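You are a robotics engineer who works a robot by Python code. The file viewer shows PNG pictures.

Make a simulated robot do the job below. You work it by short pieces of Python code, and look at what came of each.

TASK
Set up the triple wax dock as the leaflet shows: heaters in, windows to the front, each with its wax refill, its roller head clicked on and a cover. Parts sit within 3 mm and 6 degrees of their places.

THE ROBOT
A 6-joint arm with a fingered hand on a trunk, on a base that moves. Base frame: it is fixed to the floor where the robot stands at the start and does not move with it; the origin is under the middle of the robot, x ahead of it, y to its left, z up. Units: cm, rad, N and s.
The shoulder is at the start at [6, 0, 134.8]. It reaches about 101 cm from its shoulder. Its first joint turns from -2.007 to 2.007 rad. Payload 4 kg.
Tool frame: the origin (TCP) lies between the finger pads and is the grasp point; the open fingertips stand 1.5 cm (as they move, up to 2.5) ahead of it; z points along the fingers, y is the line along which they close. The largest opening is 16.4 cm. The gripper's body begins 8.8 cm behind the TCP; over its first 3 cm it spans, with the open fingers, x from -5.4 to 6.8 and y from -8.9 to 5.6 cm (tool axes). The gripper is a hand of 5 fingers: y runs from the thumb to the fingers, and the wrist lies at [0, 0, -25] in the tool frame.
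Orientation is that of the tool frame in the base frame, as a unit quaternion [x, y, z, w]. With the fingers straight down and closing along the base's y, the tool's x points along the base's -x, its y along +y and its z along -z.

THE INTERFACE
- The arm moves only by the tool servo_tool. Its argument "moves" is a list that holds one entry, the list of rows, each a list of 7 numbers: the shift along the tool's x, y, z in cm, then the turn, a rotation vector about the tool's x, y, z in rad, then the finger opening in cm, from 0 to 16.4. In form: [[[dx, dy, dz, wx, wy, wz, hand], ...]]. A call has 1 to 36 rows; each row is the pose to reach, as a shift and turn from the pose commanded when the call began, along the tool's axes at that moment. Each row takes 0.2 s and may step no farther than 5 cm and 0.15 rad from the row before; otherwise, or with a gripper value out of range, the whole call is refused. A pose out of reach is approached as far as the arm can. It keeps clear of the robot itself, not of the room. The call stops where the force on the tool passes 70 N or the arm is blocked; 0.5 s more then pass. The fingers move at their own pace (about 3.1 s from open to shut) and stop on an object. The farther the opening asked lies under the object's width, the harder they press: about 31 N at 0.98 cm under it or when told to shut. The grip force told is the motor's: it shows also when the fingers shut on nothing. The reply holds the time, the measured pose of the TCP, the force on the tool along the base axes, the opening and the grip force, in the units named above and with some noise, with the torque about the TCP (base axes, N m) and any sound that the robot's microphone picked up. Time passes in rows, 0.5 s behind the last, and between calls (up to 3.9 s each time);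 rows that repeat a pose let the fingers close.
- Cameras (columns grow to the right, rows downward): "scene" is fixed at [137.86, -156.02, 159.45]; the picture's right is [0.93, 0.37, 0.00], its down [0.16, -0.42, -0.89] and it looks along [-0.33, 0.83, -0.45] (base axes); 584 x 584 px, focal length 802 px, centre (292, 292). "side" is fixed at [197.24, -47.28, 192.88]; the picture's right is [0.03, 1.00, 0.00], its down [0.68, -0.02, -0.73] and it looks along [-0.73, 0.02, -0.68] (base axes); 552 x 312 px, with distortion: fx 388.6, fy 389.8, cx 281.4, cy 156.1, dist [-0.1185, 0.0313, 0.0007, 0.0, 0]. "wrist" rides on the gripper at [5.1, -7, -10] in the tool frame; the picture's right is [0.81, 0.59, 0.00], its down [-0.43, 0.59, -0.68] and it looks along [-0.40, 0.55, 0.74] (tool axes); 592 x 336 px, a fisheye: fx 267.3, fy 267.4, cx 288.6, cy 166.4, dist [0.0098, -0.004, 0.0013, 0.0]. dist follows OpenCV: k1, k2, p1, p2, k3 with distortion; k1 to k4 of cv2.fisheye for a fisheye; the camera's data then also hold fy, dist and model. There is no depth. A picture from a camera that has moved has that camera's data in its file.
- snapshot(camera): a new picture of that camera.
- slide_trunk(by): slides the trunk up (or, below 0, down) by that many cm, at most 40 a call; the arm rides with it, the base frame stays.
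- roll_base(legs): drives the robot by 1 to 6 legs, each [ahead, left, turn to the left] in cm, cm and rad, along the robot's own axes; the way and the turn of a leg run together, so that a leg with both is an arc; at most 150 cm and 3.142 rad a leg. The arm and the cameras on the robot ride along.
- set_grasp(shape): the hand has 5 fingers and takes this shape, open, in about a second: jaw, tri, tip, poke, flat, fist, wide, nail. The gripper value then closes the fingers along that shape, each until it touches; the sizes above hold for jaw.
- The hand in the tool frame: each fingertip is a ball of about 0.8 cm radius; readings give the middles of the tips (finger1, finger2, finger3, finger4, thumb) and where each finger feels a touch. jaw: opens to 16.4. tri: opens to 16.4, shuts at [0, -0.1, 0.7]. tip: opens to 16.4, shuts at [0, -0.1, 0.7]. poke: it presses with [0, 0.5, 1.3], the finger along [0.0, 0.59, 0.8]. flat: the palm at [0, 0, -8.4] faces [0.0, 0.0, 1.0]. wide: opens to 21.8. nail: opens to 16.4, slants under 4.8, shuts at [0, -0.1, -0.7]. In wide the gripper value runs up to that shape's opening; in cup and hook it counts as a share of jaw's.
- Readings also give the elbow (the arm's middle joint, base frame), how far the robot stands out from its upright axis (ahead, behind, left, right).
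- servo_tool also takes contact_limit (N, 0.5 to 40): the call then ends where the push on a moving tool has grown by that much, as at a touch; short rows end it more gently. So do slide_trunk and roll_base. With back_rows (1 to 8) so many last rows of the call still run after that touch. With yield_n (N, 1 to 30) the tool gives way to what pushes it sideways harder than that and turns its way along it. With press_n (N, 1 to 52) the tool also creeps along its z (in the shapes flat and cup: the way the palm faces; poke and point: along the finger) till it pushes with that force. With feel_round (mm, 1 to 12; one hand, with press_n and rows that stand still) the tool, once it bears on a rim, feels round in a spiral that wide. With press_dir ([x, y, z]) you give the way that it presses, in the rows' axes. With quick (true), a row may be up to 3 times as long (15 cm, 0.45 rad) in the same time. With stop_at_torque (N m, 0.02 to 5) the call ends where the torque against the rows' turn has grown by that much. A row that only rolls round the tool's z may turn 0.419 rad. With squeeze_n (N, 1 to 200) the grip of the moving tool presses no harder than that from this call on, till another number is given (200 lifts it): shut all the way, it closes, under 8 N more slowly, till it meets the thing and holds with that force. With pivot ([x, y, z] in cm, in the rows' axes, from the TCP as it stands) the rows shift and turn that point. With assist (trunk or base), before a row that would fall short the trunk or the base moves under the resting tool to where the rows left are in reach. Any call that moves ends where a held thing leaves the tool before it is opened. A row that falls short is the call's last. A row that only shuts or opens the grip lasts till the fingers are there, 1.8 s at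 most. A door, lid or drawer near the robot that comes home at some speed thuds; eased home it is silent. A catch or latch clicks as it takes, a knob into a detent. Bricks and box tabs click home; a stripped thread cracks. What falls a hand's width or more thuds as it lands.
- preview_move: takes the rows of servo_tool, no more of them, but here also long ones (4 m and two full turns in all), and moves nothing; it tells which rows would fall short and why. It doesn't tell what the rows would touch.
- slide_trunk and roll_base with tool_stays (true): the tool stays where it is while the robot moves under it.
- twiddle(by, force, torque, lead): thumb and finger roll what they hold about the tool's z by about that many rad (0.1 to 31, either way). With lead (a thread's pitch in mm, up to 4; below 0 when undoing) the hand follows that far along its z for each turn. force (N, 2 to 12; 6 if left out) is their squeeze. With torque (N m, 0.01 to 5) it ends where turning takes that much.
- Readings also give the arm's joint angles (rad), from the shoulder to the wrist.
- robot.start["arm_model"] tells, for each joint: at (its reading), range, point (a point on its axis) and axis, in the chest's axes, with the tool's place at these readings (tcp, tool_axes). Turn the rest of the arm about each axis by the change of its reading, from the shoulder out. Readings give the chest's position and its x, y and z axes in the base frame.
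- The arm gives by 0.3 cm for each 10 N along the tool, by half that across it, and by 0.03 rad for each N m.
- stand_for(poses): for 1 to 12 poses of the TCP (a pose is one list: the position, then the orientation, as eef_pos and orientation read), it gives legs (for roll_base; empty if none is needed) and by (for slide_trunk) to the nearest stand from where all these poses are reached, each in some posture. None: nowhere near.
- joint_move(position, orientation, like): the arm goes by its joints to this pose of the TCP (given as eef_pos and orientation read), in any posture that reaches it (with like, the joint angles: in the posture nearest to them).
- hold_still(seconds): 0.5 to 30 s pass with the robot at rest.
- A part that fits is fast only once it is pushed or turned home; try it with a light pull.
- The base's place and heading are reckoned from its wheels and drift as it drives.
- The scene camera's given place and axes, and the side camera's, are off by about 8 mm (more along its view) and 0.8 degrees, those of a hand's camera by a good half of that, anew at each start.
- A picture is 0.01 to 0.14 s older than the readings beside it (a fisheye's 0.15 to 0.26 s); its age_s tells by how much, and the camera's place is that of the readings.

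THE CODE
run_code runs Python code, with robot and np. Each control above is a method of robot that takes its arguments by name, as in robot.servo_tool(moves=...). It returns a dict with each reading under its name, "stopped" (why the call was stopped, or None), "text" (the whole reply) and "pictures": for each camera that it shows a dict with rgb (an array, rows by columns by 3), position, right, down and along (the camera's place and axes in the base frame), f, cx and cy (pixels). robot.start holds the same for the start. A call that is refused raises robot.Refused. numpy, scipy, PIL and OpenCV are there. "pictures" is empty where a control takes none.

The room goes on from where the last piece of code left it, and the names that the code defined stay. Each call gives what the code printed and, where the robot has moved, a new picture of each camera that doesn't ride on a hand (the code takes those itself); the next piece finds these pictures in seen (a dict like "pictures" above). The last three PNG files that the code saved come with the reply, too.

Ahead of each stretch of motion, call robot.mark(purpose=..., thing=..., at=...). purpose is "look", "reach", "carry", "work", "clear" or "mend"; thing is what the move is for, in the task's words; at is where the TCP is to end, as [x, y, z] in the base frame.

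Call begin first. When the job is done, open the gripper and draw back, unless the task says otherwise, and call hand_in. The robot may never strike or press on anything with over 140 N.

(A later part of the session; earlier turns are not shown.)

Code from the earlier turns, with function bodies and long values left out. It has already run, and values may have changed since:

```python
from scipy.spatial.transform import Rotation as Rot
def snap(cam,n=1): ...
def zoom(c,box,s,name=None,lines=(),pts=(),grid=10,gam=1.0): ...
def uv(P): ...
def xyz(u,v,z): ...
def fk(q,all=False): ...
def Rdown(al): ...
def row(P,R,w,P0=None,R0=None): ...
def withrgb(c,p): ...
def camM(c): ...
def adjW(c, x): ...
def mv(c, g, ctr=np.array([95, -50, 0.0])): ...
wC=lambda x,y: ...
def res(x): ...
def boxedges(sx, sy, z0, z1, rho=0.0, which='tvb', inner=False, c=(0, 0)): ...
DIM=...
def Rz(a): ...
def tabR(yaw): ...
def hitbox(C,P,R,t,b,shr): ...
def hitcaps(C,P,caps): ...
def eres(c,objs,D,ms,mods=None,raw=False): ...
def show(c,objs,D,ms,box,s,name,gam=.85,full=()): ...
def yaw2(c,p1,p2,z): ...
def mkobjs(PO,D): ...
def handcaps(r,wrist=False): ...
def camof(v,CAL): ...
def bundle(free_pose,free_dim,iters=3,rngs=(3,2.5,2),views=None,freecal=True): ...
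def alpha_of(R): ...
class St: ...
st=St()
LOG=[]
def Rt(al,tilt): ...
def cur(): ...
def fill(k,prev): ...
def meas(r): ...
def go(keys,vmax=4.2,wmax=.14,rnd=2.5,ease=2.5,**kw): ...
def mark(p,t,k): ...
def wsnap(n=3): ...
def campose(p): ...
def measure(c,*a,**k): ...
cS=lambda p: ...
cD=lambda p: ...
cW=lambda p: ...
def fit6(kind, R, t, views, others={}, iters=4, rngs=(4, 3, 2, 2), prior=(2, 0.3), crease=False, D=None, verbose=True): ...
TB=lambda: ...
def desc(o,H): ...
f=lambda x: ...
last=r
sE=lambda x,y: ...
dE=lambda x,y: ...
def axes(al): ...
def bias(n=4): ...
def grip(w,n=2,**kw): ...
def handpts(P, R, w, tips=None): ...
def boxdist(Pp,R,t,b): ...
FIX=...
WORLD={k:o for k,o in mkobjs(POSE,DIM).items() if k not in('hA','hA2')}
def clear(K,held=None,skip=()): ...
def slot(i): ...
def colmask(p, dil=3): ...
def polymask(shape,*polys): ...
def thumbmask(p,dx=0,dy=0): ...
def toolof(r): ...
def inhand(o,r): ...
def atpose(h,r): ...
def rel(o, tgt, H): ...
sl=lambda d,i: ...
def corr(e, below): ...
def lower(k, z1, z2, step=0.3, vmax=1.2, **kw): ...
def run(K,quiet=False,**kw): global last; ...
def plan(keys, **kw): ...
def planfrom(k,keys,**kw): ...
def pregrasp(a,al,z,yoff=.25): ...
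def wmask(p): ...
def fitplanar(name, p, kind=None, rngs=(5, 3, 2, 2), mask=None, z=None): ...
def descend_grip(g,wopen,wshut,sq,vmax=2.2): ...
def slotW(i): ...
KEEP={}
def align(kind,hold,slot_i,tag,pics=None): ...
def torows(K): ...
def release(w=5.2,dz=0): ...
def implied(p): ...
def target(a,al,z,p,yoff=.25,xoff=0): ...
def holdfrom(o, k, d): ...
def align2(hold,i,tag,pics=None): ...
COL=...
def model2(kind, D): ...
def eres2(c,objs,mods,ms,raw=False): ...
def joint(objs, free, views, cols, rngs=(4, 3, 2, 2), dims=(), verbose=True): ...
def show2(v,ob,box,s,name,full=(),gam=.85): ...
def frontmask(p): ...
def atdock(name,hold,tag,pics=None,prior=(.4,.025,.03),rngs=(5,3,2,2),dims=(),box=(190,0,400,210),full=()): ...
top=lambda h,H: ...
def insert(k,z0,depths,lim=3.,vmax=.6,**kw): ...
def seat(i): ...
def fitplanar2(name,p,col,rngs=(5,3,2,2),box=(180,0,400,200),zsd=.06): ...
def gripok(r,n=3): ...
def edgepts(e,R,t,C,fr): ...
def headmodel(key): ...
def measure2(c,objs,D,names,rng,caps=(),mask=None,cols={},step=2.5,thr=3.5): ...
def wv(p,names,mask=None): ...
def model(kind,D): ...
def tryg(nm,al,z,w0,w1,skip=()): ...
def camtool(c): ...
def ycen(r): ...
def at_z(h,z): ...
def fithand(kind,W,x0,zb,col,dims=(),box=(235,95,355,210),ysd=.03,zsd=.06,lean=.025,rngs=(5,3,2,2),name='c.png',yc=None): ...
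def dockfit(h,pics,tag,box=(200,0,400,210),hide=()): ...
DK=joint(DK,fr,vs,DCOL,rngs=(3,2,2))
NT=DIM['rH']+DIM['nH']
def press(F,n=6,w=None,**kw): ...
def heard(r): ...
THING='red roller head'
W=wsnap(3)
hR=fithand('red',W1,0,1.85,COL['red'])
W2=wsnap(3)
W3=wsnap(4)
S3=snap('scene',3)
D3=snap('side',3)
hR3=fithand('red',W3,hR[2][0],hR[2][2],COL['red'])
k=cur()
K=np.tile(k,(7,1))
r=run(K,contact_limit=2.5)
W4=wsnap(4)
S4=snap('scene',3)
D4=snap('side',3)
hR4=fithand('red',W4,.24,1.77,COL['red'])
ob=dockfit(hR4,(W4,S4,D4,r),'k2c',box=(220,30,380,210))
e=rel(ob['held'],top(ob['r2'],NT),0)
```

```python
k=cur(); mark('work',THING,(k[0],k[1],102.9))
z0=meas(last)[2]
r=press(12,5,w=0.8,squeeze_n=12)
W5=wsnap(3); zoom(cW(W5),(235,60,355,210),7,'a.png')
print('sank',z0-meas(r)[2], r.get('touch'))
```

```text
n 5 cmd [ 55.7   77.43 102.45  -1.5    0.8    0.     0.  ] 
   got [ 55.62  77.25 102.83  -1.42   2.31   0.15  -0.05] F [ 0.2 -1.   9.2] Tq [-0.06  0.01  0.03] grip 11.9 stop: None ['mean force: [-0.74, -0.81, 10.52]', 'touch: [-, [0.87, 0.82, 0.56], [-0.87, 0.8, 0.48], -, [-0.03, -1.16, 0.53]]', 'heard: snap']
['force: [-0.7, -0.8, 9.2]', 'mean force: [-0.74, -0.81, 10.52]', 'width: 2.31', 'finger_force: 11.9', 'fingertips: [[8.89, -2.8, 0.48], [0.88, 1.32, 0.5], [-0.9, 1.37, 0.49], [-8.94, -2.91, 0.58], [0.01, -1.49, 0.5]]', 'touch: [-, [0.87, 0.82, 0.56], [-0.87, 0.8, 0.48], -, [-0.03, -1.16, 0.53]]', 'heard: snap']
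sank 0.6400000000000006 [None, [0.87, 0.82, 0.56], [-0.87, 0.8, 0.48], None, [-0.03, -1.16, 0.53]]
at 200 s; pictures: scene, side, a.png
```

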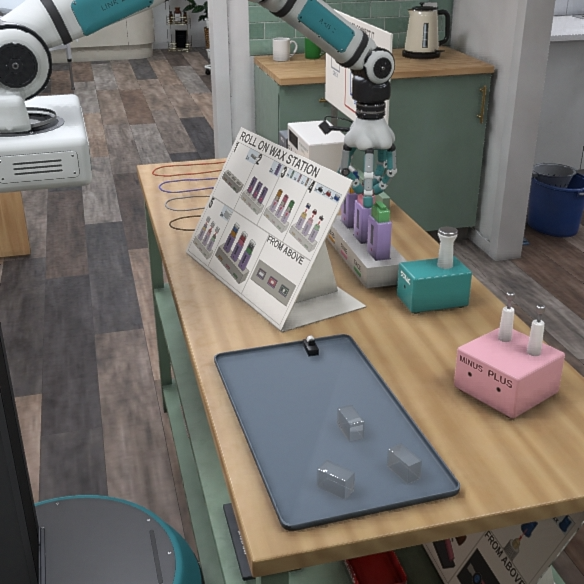

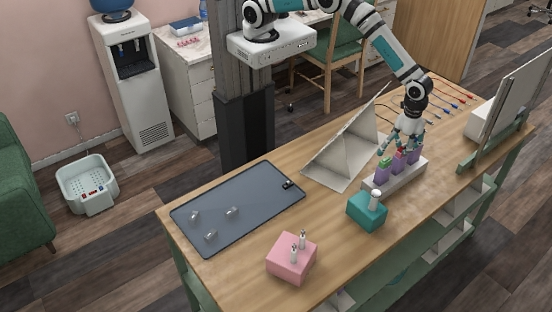

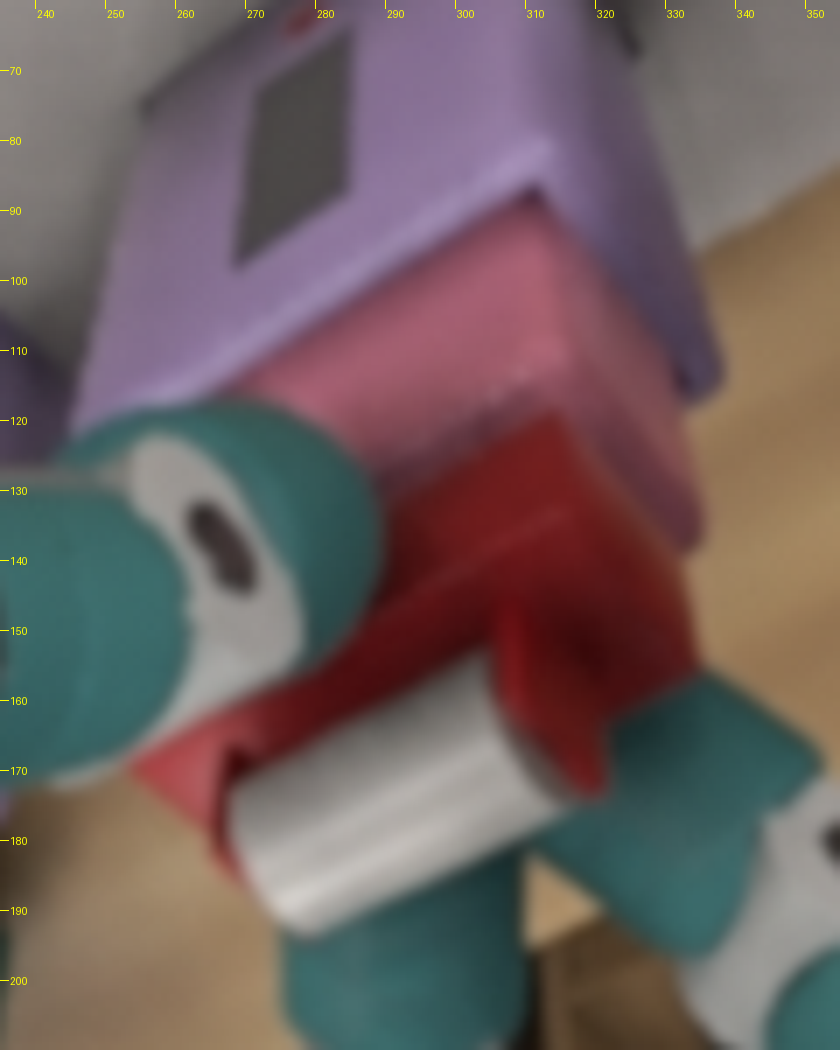

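```python
k=cur(); k1=k.copy(); k1[2]+=.75
mark('work',THING,k1)
r=run([(k+k1)/2,k1,k1,k1])
W6=wsnap(3); zoom(cW(W6),(235,60,355,210),7,'a.png')
```

```text
n 4 cmd [ 55.7   77.43 103.2   -1.5    0.8    0.     0.  ] 
   got [ 55.58  77.08 103.12  -1.42   2.27   0.05  -0.1 ] F [-0.5 -0.  -1.1] Tq [ 0.04 -0.03  0.01] grip 12.1 stop: None ['mean force: [-0.09, -0.47, -1.2]', 'touch: [-, [0.95, 0.76, 0.53], [-0.91, 0.82, 0.52], -, [-0.09, -1.08, 0.54]]']
at 201 s; pictures: scene, side, a.png
```

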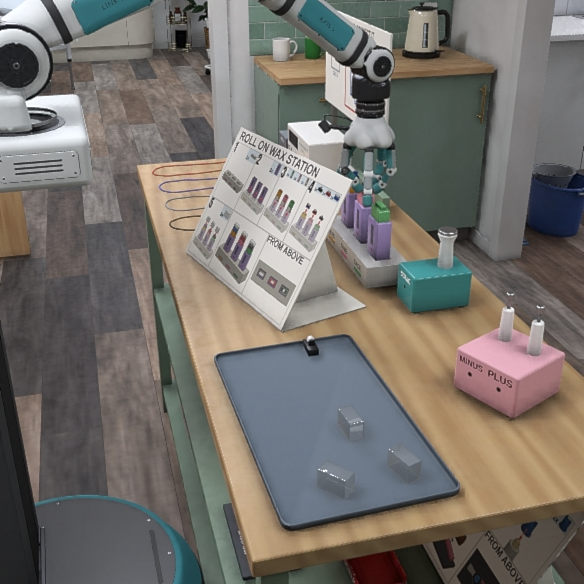

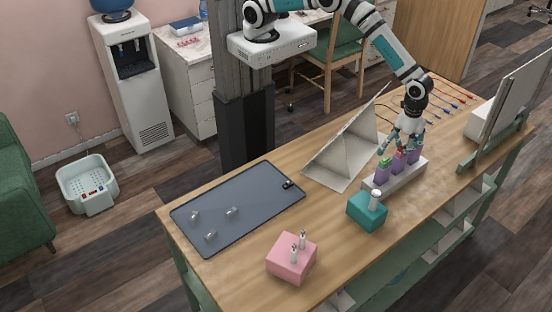

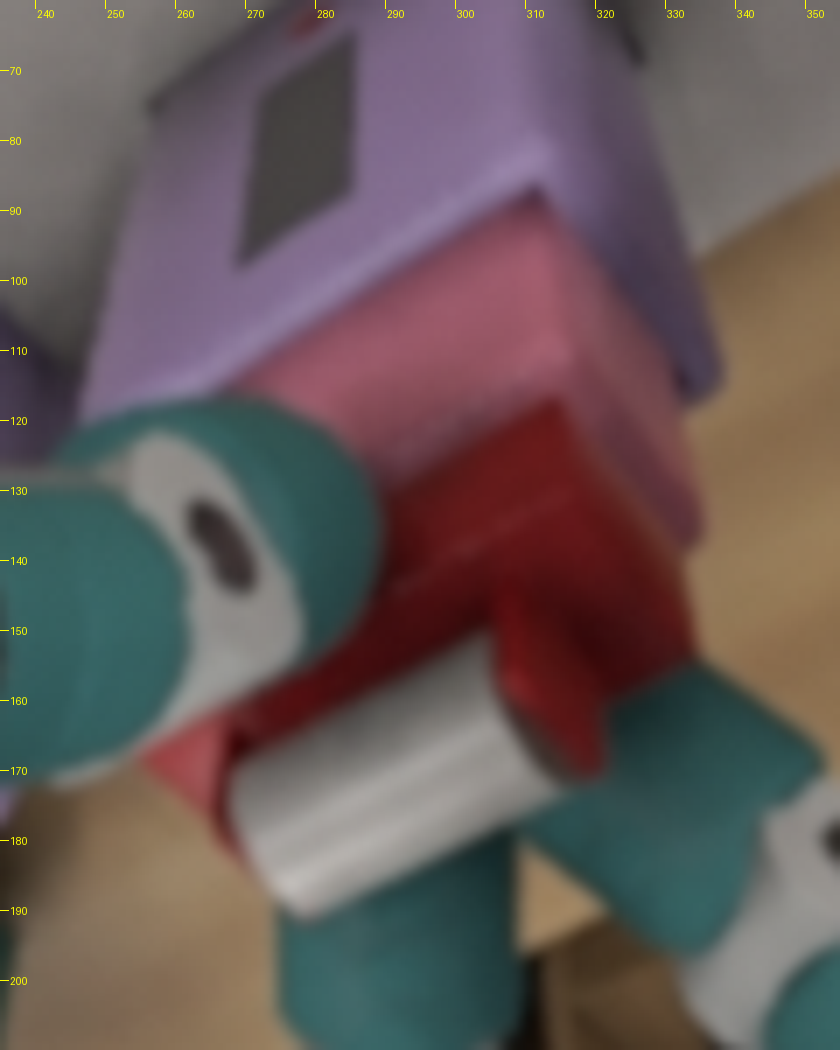

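```python
k=cur(); st.P=xyz(k[0],k[1],k[2]-.17)
for Dd in (WORLD,DK):
    o=top(Dd['r2'],DIM['rH']); Dd['k2']=('red',o[1],o[2])
WORLD.pop('red')
for al in (-0.5,-180.5): tryg('black',al,88.05,3.2,1.8)
R_,t_,b_=FIX['leaflet']
for sx in(-1,1):
    for z in (0,b_[3]): print(uv(t_+R_@np.array([sx*b_[0]/2,0,z])).round(1))
S=snap('scene',4); D=snap('side',4)
zoom(cS(S),(230,240,400,400),6,'a.png'); zoom(cD(D),(260,130,380,220),9,'b.png')
```

```text
black 0 clearance {('hand', 'leaflet'): (-1.2, [90.0, 55.0, 88.0])}
black -180 clearance {('hand', 'leaflet'): (-0.6, [90.0, 55.0, 95.0])}
[42.4 39.5 86.1]
[ 37.8  54.2 112.4]
[81.8 51.9 86.1]
[ 77.3  66.5 112.3]
at 201 s; pictures: a.png, b.png
```

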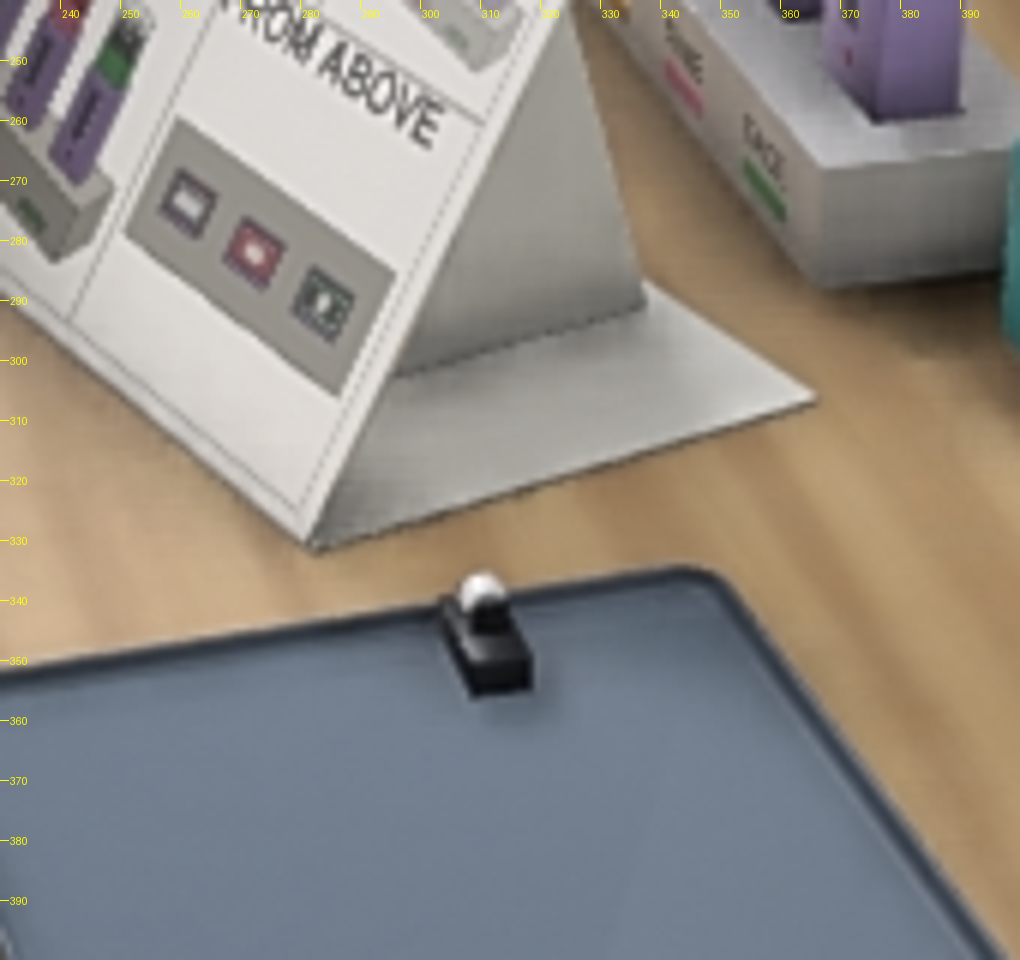

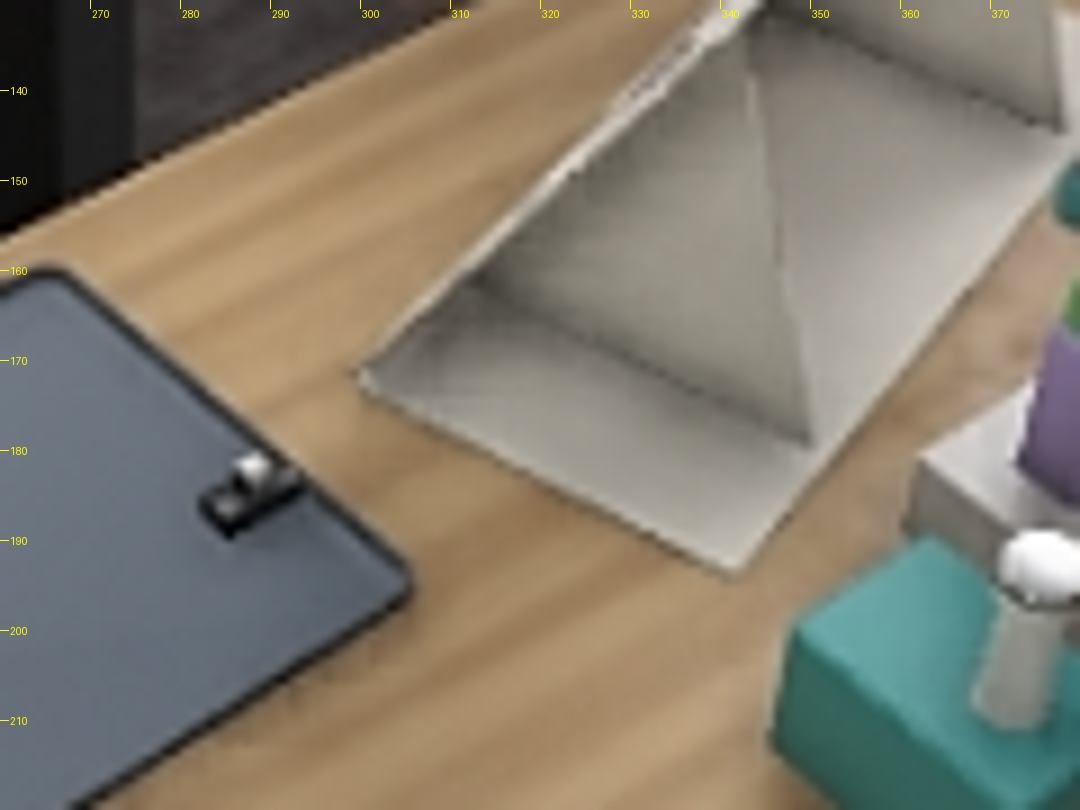

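```python
print(W['read']['width'],W['read']['fingertips'])
k=cur(); k0=k.copy(); k0[2]=102.8; k0[4]=3.2
keys=[[k[0],k[1],110,-1.5,3.2,0,0],[66,77.5,116.5,-25,3.2,0,0],[88,74,116.5,-100,3.2,0,0],[97.5,60,107,-165,3.2,0,0],[94.8,54.9,97,-180.5,3.2,0,0]]
K=planfrom(k0,keys); print(len(K)); clear(K[3:],skip=('k2','r2','k1','r1','r3'))
def clearfrom(k,K,**kw):
    old=(st.P,st.al,st.w,st.tilt); st.P=xyz(*k[:3]); st.al=np.radians(k[3]); st.w=k[4]; st.tilt=np.radians(k[5:7])
    try: clear(K,**kw)
    finally: st.P,st.al,st.w,st.tilt=old
g=np.array([90.65,54.7,88.05,-180.5,3.2,0,0])
K2=planfrom(K[-1],[[93.2,54.7,92,-180.5,3.2,0,0],[91.6,54.7,89.2,-180.5,3.2,0,0],g],vmax=2.2); clearfrom(K[-1],K2)
for z,u in((88.05,90.65),(89,90.65),(90,90.65),(91,91.5),(92,92),(93,92.5),(95,93.5)):
    kk=np.array([u,54.7,z,-180.5,3.2,0,0]); print(z,u,end=' '); clearfrom(kk,kk[None],skip=('black',))
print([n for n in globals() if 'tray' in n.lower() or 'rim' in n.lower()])
c=cS(S); pts=[xyz(u,v,z) for u in(87.2,88.2) for v in(46,50,54,58,62) for z in (87.1,)]
zoom(c,(270,320,360,380),12,'a.png',pts=pts,gam=.7); zoom(cD(D),(265,165,315,205),20,'b.png',pts=pts,gam=.7)
```

```text
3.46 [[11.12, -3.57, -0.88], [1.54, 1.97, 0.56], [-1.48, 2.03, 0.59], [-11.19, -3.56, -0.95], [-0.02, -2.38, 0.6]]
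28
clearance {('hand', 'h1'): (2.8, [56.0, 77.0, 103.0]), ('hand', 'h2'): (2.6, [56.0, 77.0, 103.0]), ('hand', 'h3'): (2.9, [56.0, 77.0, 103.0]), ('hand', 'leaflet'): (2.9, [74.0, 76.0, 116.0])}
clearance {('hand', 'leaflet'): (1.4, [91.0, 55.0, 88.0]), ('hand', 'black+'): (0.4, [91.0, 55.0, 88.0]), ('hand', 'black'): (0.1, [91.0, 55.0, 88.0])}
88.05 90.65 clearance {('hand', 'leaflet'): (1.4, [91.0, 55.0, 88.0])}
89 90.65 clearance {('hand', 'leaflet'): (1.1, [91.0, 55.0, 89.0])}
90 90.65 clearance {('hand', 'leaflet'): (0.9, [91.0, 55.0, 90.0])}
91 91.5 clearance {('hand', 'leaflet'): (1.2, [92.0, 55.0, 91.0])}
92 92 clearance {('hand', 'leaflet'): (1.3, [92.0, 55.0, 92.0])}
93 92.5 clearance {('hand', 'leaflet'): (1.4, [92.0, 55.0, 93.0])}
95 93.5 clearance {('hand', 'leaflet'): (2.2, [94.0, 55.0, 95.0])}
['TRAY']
at 201 s; pictures: a.png, b.png
```

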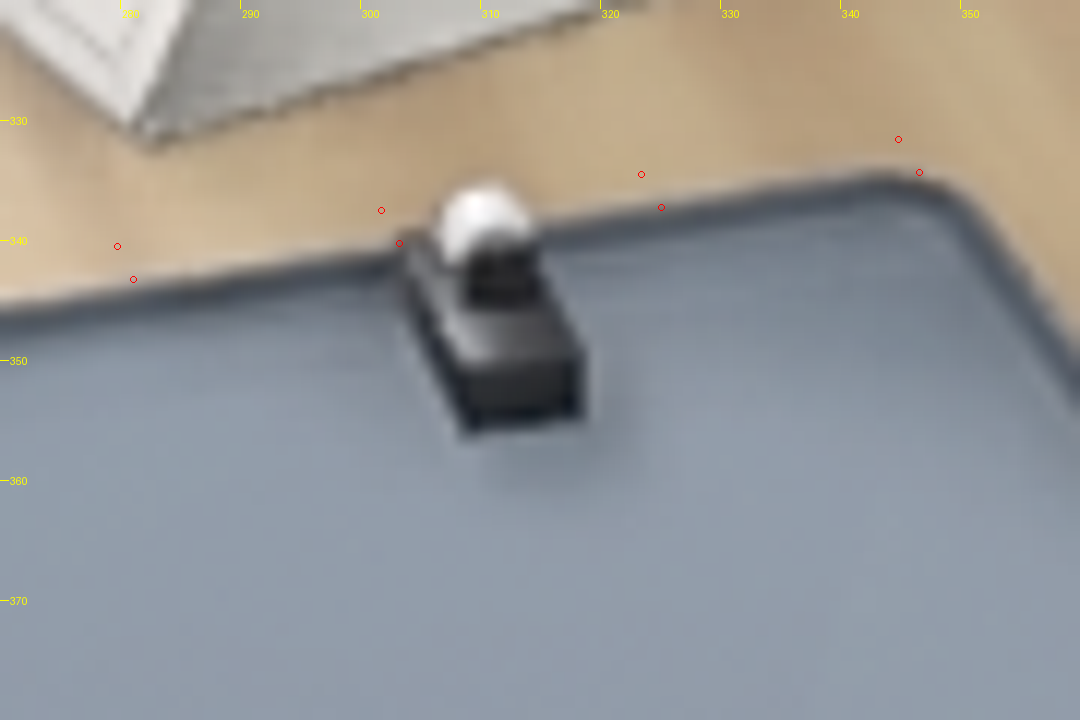

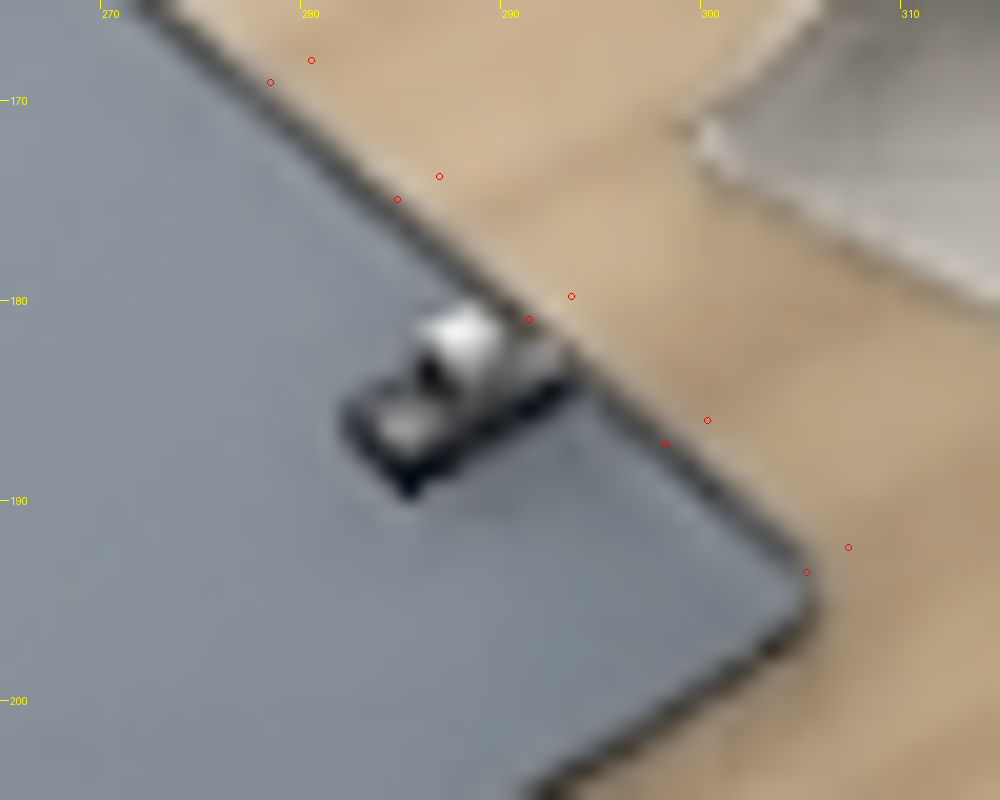

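```python
k=cur(); ka=k.copy(); ka[2]=102.75; kb=ka.copy(); kb[4]=3.2
mark('clear',THING,(k[0],k[1],110))
r=run([ka,ka,kb],squeeze_n=6); print(r['fingertips'],r.get('touch'))
assert r['width']>2.9
THING='black roller head'
K=plan(keys); pv=robot.preview_move(moves=[torows(K)])['text']; print(pv.split('\n')[0]); assert pv.startswith('every')
mark('reach',THING,(90.7,54.7,88.05))
r=run(np.vstack([K,K[-1],K[-1]]))
W=wsnap(4)
a=fitplanar2('black',W,COL['black'],box=(180,20,340,160)); print(a)
print('implied-cmd',(meas(implied(W))-cur())[:4].round(2),'meas-cmd',(meas(r)-cur())[:4].round(2))
zoom(cW(W),(0,0,592,336),2,'b.png')
```

```text
n 3 cmd [ 55.7   77.43 102.75  -1.5    3.2    0.     0.  ] 
   got [ 55.55  77.14 102.91  -1.42   3.22   0.05  -0.1 ] F [ 0.3 -0.2 -0.3] Tq [-0.03 -0.    0.  ] grip 0.1 stop: None ['mean force: [0.33, -0.13, 0.85]']
[[10.71, -3.52, -0.61], [1.37, 1.94, 0.59], [-1.34, 1.92, 0.59], [-10.8, -3.56, -0.7], [-0.02, -2.33, 0.65]] None
every row is in reach
n 30 cmd [  94.8   54.9   97.  -180.5    3.2    0.     0. ] 
   got [  94.86   54.71   97.15 -180.45    3.24   -0.36    0.2 ] F [ 0.2  0.7 -0.1] Tq [ 0.    0.   -0.04] grip 0.1 stop: None ['mean force: [0.0, -0.04, -0.11]']
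res [(24, 0.2)]
  black bottom [90.29 54.87 86.16]   yaw -1.47 lean(u,v) [0. 0.] sd [0.03 0.04 0.06] [0.  0.  1.3]
shift [0.05 0.12 0.01]
[90.295 54.873 -1.467 86.159]
implied-cmd [-0.07 -0.47  0.12 -0.  ] meas-cmd [ 0.06 -0.19  0.15  0.05]
at 210 s; pictures: scene, side, a.png, b.png
```

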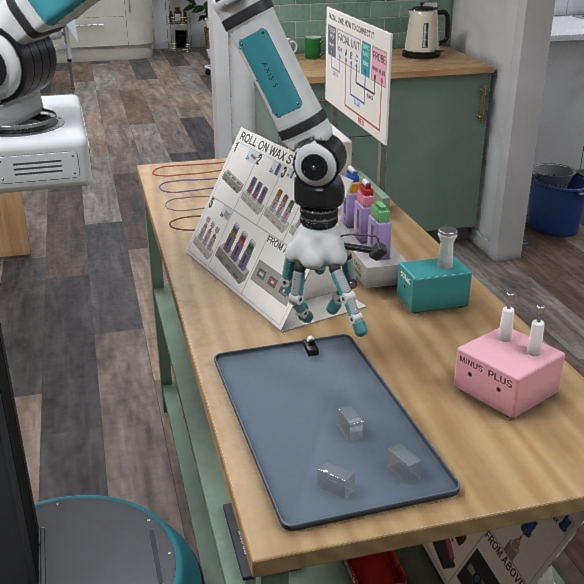

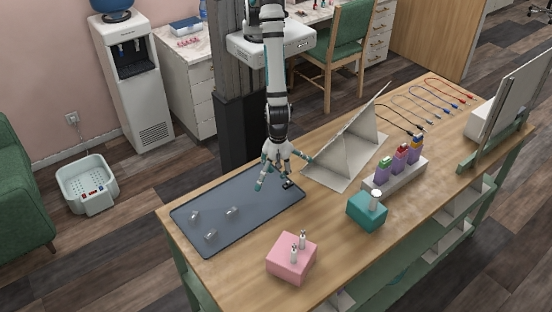

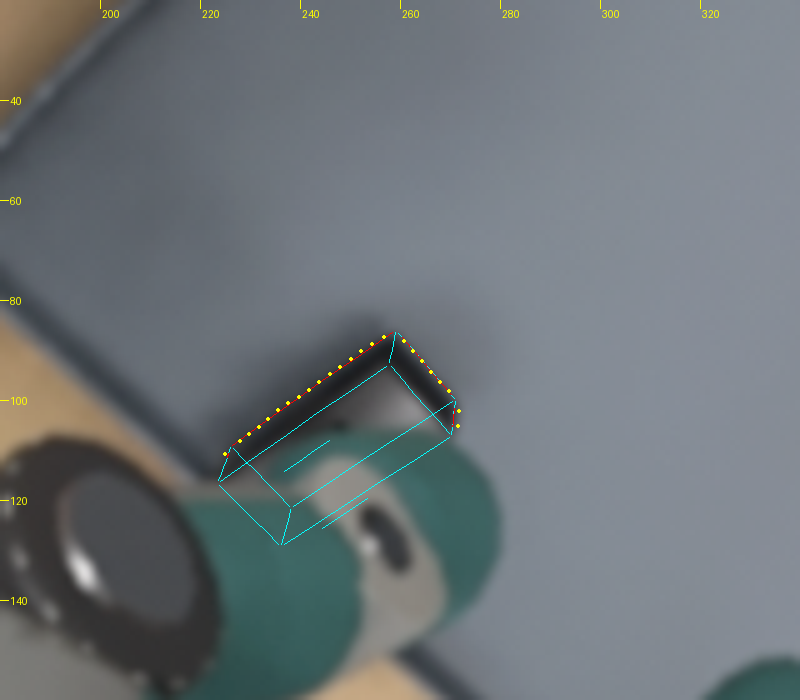

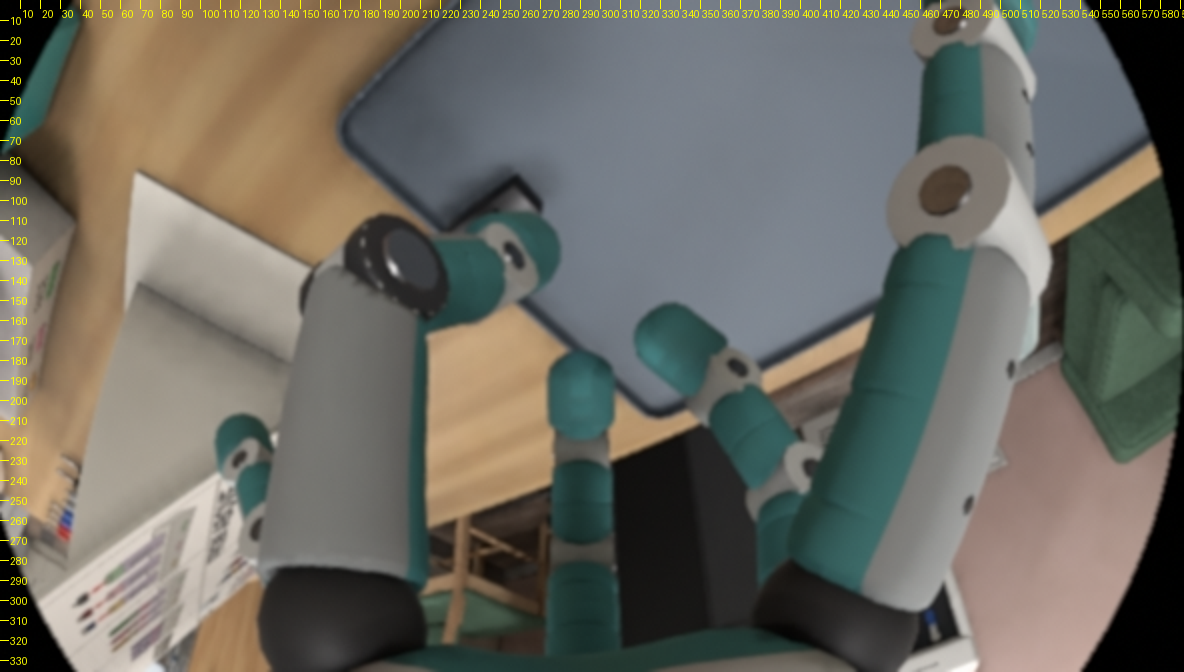

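```python
g,d=target(a,a[2]-180,88.08,W,yoff=.16,xoff=.6); print(g, axes(g[3]))
k1=np.r_[g[0]+1.6,g[1],91.0,g[3],3.2,0,0]
K=plan([[g[0]+3,g[1],94,g[3],3.2,0,0],k1],vmax=2.4); clear(K,skip=('black',))
r=run(np.vstack([K,K[-1]]))
W=wsnap(4)
a2=fitplanar2('black',W,COL['black'],box=(200,50,360,190)); print(a2)
print('implied-cmd',(meas(implied(W))-cur())[:4].round(2),'meas-cmd',(meas(r)-cur())[:4].round(2))
zoom(cW(W),(0,0,592,336),2,'b.png')
```

```text
implied-cmd [-0.07 -0.47  0.12 -0.   -3.2  -0.34  0.19]
[  90.959   55.171   87.962 -181.464] (array([ 1.   , -0.026]), array([-0.026, -1.   ]))
clearance {('hand', 'leaflet'): (2.4, [93.0, 55.0, 91.0])}
n 7 cmd [  92.56   55.17   91.   -181.46    3.2     0.      0.  ] 
   got [  92.71   54.86   91.27 -181.22    3.24   -0.1     0.21] F [ 0.9 -0.  -0.8] Tq [-0.    0.03 -0.01] grip 0.1 stop: None []
res [(24, 0.14)]
  black bottom [90.46 54.92 86.17]   yaw -2.88 lean(u,v) [0. 0.] sd [0.03 0.04 0.06] [0.  0.  0.7]
shift [0.16 0.05 0.01]
[90.457 54.92  -2.88  86.166]
implied-cmd [-0.01 -0.42  0.28  0.19] meas-cmd [ 0.15 -0.31  0.27  0.25]
at 211 s; pictures: scene, side, a.png, b.png
```

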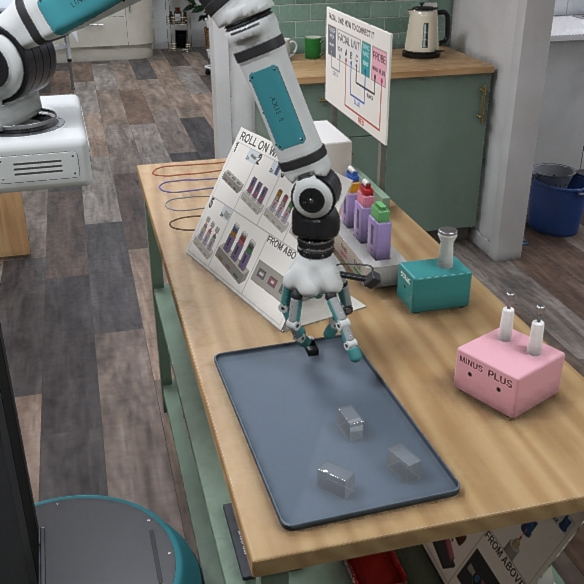

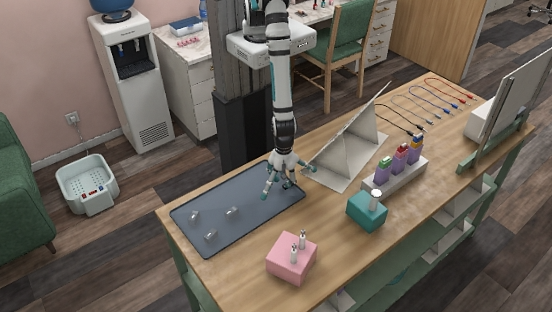

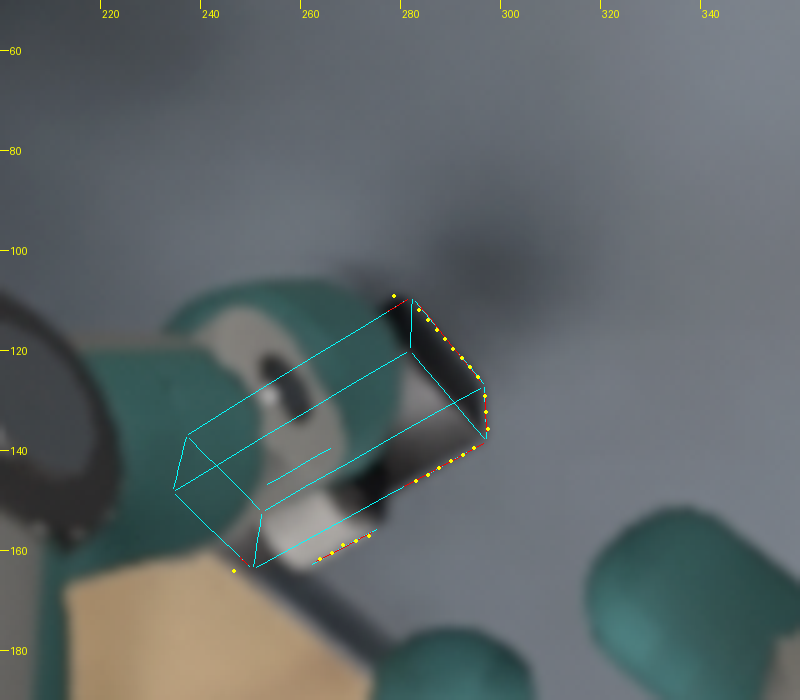

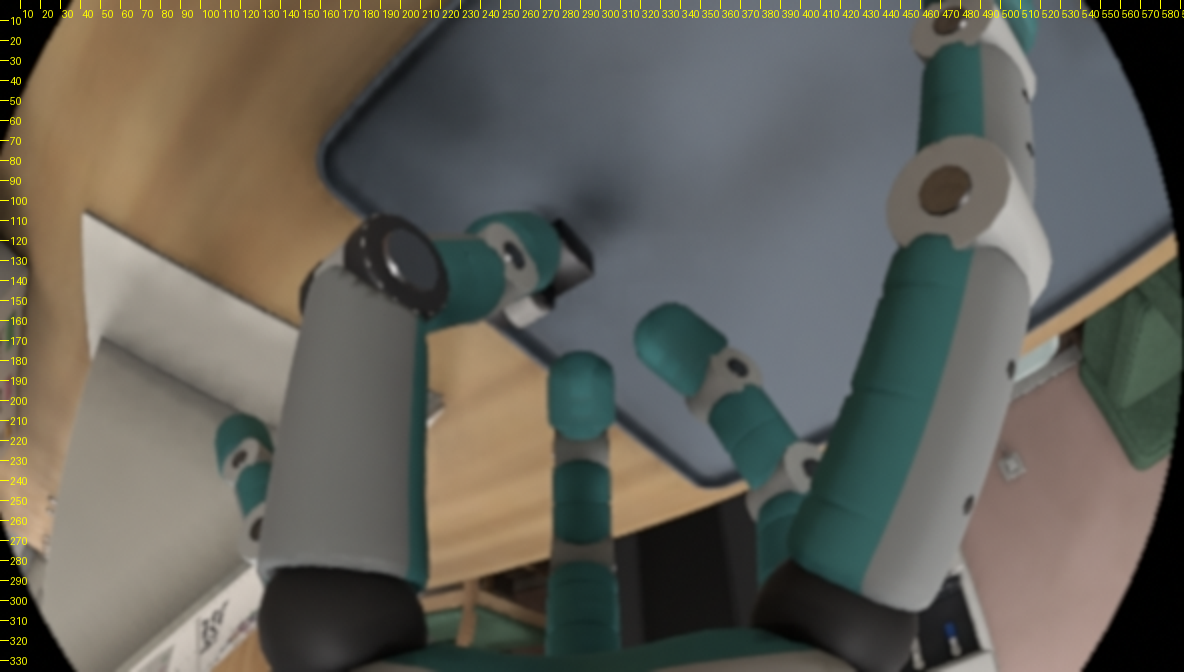

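```python
g,d=target([a2[0],a2[1]],-182.2,88.05,W,yoff=.16,xoff=.5); g[2]=87.87; print(g)
mark('reach',THING,g)
K=plan([[g[0]+.35,g[1],89.0,g[3],3.2,0,0],np.r_[g,3.2,0,0]],vmax=.5,rnd=.6,ease=1.5); print(len(K))
r=run(K,contact_limit=3)
if not r['stopped']:
    k=cur(); k[4]=1.2; r=run([k,k],squeeze_n=6); print(gripok(r), r['fingertips'], r.get('touch'))
W1=wsnap(4); zoom(cW(W1),(200,60,400,230),5,'b.png')
if gripok(r): hK=fithand('black',W1,-.4,1.85,COL['black']); print(Rot.from_matrix(hK[1]).as_euler('xyz',degrees=True).round(1))
```

```text
implied-cmd [-0.01 -0.42  0.28  0.19 -3.2  -0.11  0.13]
[  90.963   55.161   87.87  -182.394]
9
n 9 cmd [  90.96   55.16   87.87 -182.39    3.2     0.      0.  ] 
   got [  90.96   54.9    87.93 -182.24    3.26   -0.36    0.21] F [-0.  -0.2  1.5] Tq [-0.03 -0.02 -0.02] grip 0.0 stop: None []
n 2 cmd [  90.96   55.16   87.87 -182.39    1.2     0.      0.  ] 
   got [  90.95   54.89   87.94 -182.24    2.02   -0.36    0.21] F [-0.3 -0.2 -0.5] Tq [-0.01  0.01  0.02] grip 6.0 stop: None ['mean force: [-0.11, -0.06, 0.45]', 'touch: [-, [0.86, 0.69, 0.62], [-1.06, 0.69, 0.62], -, [0.06, -1.17, 0.68]]']
True [[10.07, -3.32, -0.12], [0.89, 1.3, 0.61], [-1.02, 1.35, 0.6], [-10.14, -3.33, -0.17], [0.0, -1.76, 0.57]] [None, [0.86, 0.69, 0.62], [-1.06, 0.69, 0.62], None, [0.06, -1.17, 0.68]]
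res [(24, 0.41)]
  o bottom [91.56 54.39 86.16]   yaw -0.53 lean(u,v) [ 1.43 -0.14] sd [0.04 0.03 0.04] [1.1 1.1 1.2]
in hand [-0.77 -0.38  1.8 ] prior y -0.39
[-179.9   -1.4 -179.5]
at 215 s; pictures: scene, side, b.png, c.png
```

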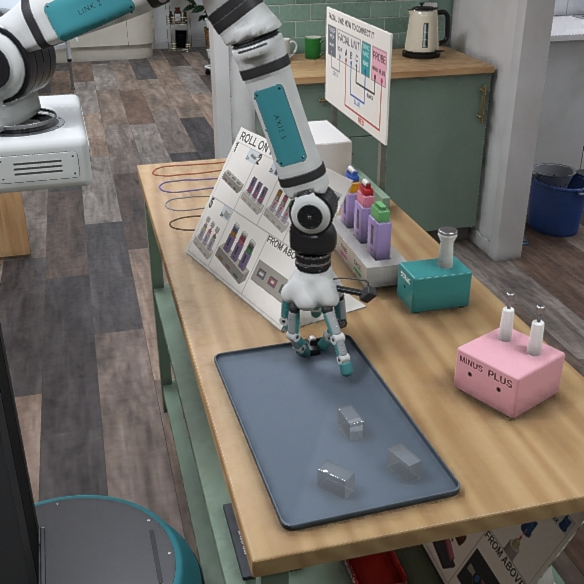

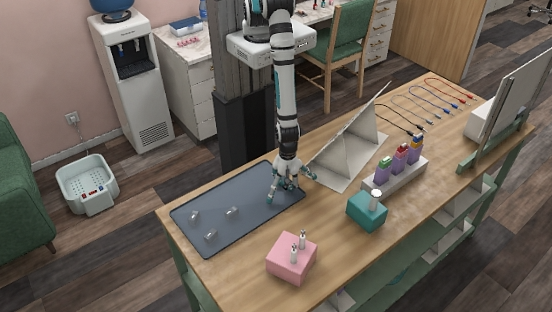

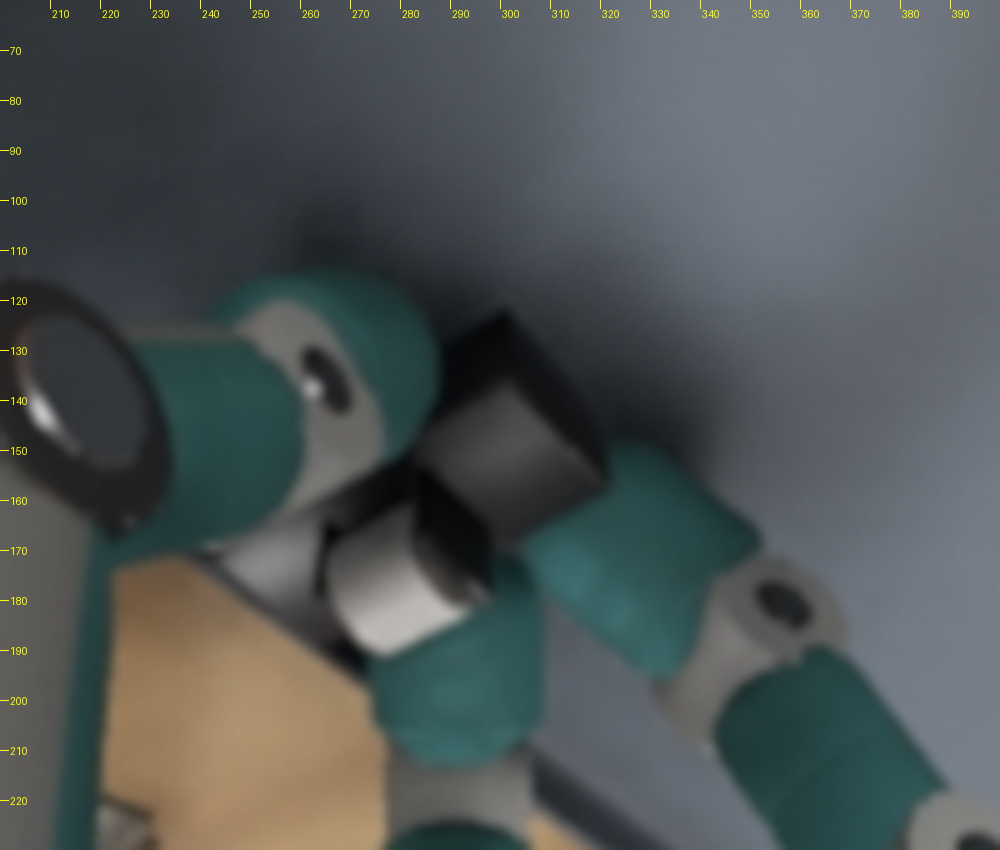

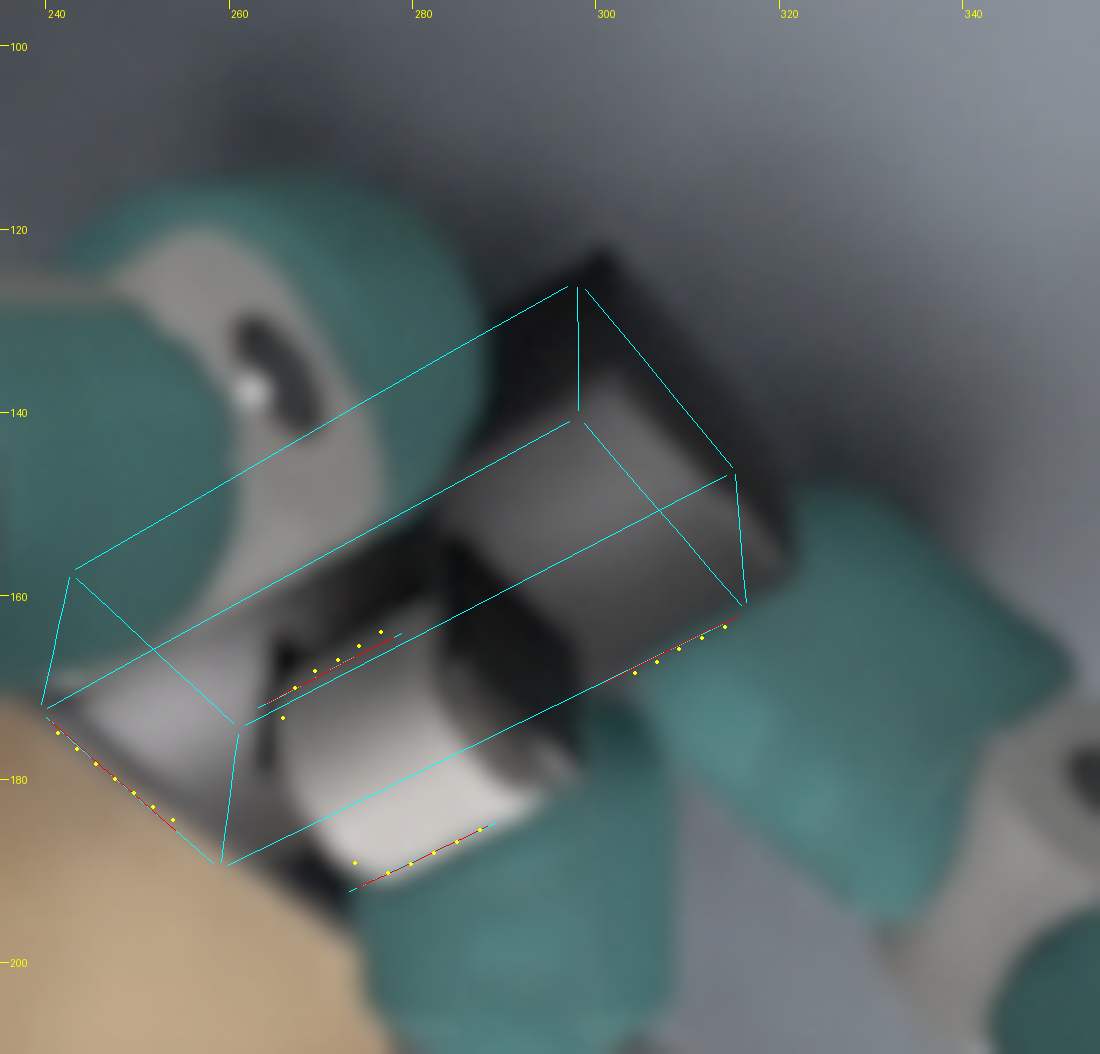

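```python
k=cur(); w=k[4]
hov=np.array([63.95,77.45,104.1,-1.0,w,0,0])
keys=[[k[0]+.35,k[1],89.2,k[3],w,0,0],[92.6,k[1],91.2,k[3],w,0,0],[94.5,55.4,95,-180,w,0,0],[97.5,60,107,-150,w,0,0],[88,74,116.5,-85,w,0,0],[72,77.5,116.3,-15,w,0,0],[hov[0],hov[1],111,-1,w,0,0],hov]
K=plan(keys,rnd=1.5); print(len(K)); clear(K,held=(4.9,1.72,-.8,1.85),skip=('black',))
print(K[:8].round(1))
pv=robot.preview_move(moves=[torows(K[:36])])['text']; print(pv.split('\n')[0])
```

```text
29
clearance {('hand', 'leaflet'): (2.6, [91.0, 55.0, 89.0]), ('hand', 'k2+'): (0.7, [64.0, 77.0, 104.0]), ('hand', 'r3+'): (0.8, [64.0, 77.0, 104.0]), ('part', 'r3+'): (0.7, [64.0, 77.0, 104.0]), ('hand', 'k2'): (1.1, [64.0, 77.0, 104.0]), ('hand', 'r2+'): (1.7, [64.0, 77.0, 104.0]), ('hand', 'r3'): (1.5, [64.0, 77.0, 104.0]), ('part', 'r3'): (1.4, [64.0, 77.0, 104.0]), ('hand', 'r2'): (2.0, [64.0, 77.0, 104.0])}
[[  91.2   55.2   88.6 -182.4    1.2    0.     0. ]
 [  92.2   55.2   90.6 -182.4    1.2    0.     0. ]
 [  93.9   55.3   93.9 -180.7    1.2    0.     0. ]
 [  95.1   56.3   97.5 -173.8    1.2    0.     0. ]
 [  95.9   57.6  100.7 -165.8    1.2    0.     0. ]
 [  96.7   58.8  103.9 -157.8    1.2    0.     0. ]
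 [  97.2   60.1  106.8 -149.8    1.2    0.     0. ]
 [  96.3   61.8  108.2 -141.8    1.2    0.     0. ]]
every row is in reach
at 215 s; pictures: scene, side
```

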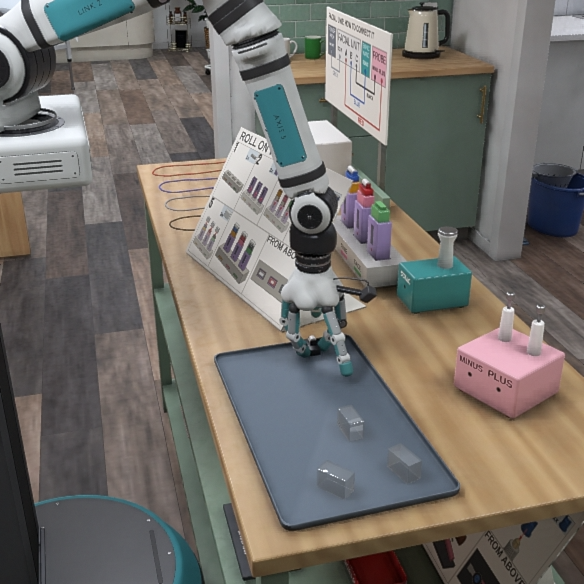

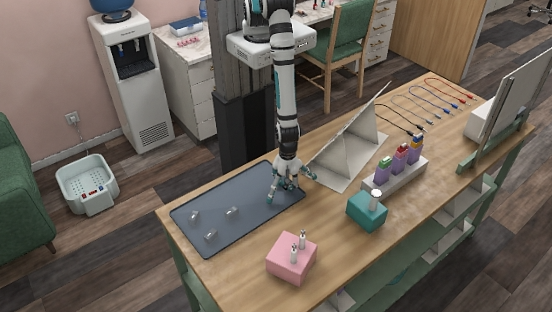

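```python
mark('carry',THING,hov)
r=run(np.vstack([K,K[-1],K[-1]])); print(gripok(r))
W2=wsnap(4); S2=snap('scene',3); D2=snap('side',3)
hK2=fithand('black',W2,-.47,1.75,COL['black'],box=(225,95,345,210)); print(Rot.from_matrix(hK2[1]).as_euler('xyz',degrees=True).round(1))
ob=dockfit(hK2,(W2,S2,D2,r),'k3',box=(220,30,380,210)); e=rel(ob['held'],top(ob['r3'],NT),0); print(e.round(2))
```

```text
n 31 cmd [ 63.95  77.45 104.1   -1.     1.2    0.     0.  ] 
   got [ 64.02  77.18 104.23  -0.96   1.96   0.21   0.1 ] F [-1.   0.4 -0.4] Tq [-0.01 -0.02 -0.01] grip 5.6 stop: None ['mean force: [0.04, -0.01, -0.03]', 'touch: [-, [1.01, 0.78, 0.61], [-1.0, 0.65, 0.65], -, [-0.01, -1.17, 0.59]]']
True
res [(39, 0.3)]
  o bottom [ 64.4   76.64 102.55]   yaw 1.52 lean(u,v) [ 0.46 -2.47] sd [0.02 0.03 0.04] [1. 1. 1.]
in hand [-0.39 -0.4   1.74] prior y -0.38
[-177.5   -0.4  178.5]
tool [ 64.03  77.   104.05  -0.95] cmd [ 63.95  77.45 104.1   -1.  ]
[-0.29  0.13  0.58  0.37  0.47 -2.73]
at 222 s; pictures: scene, side, c.png, a.png, b.png
```

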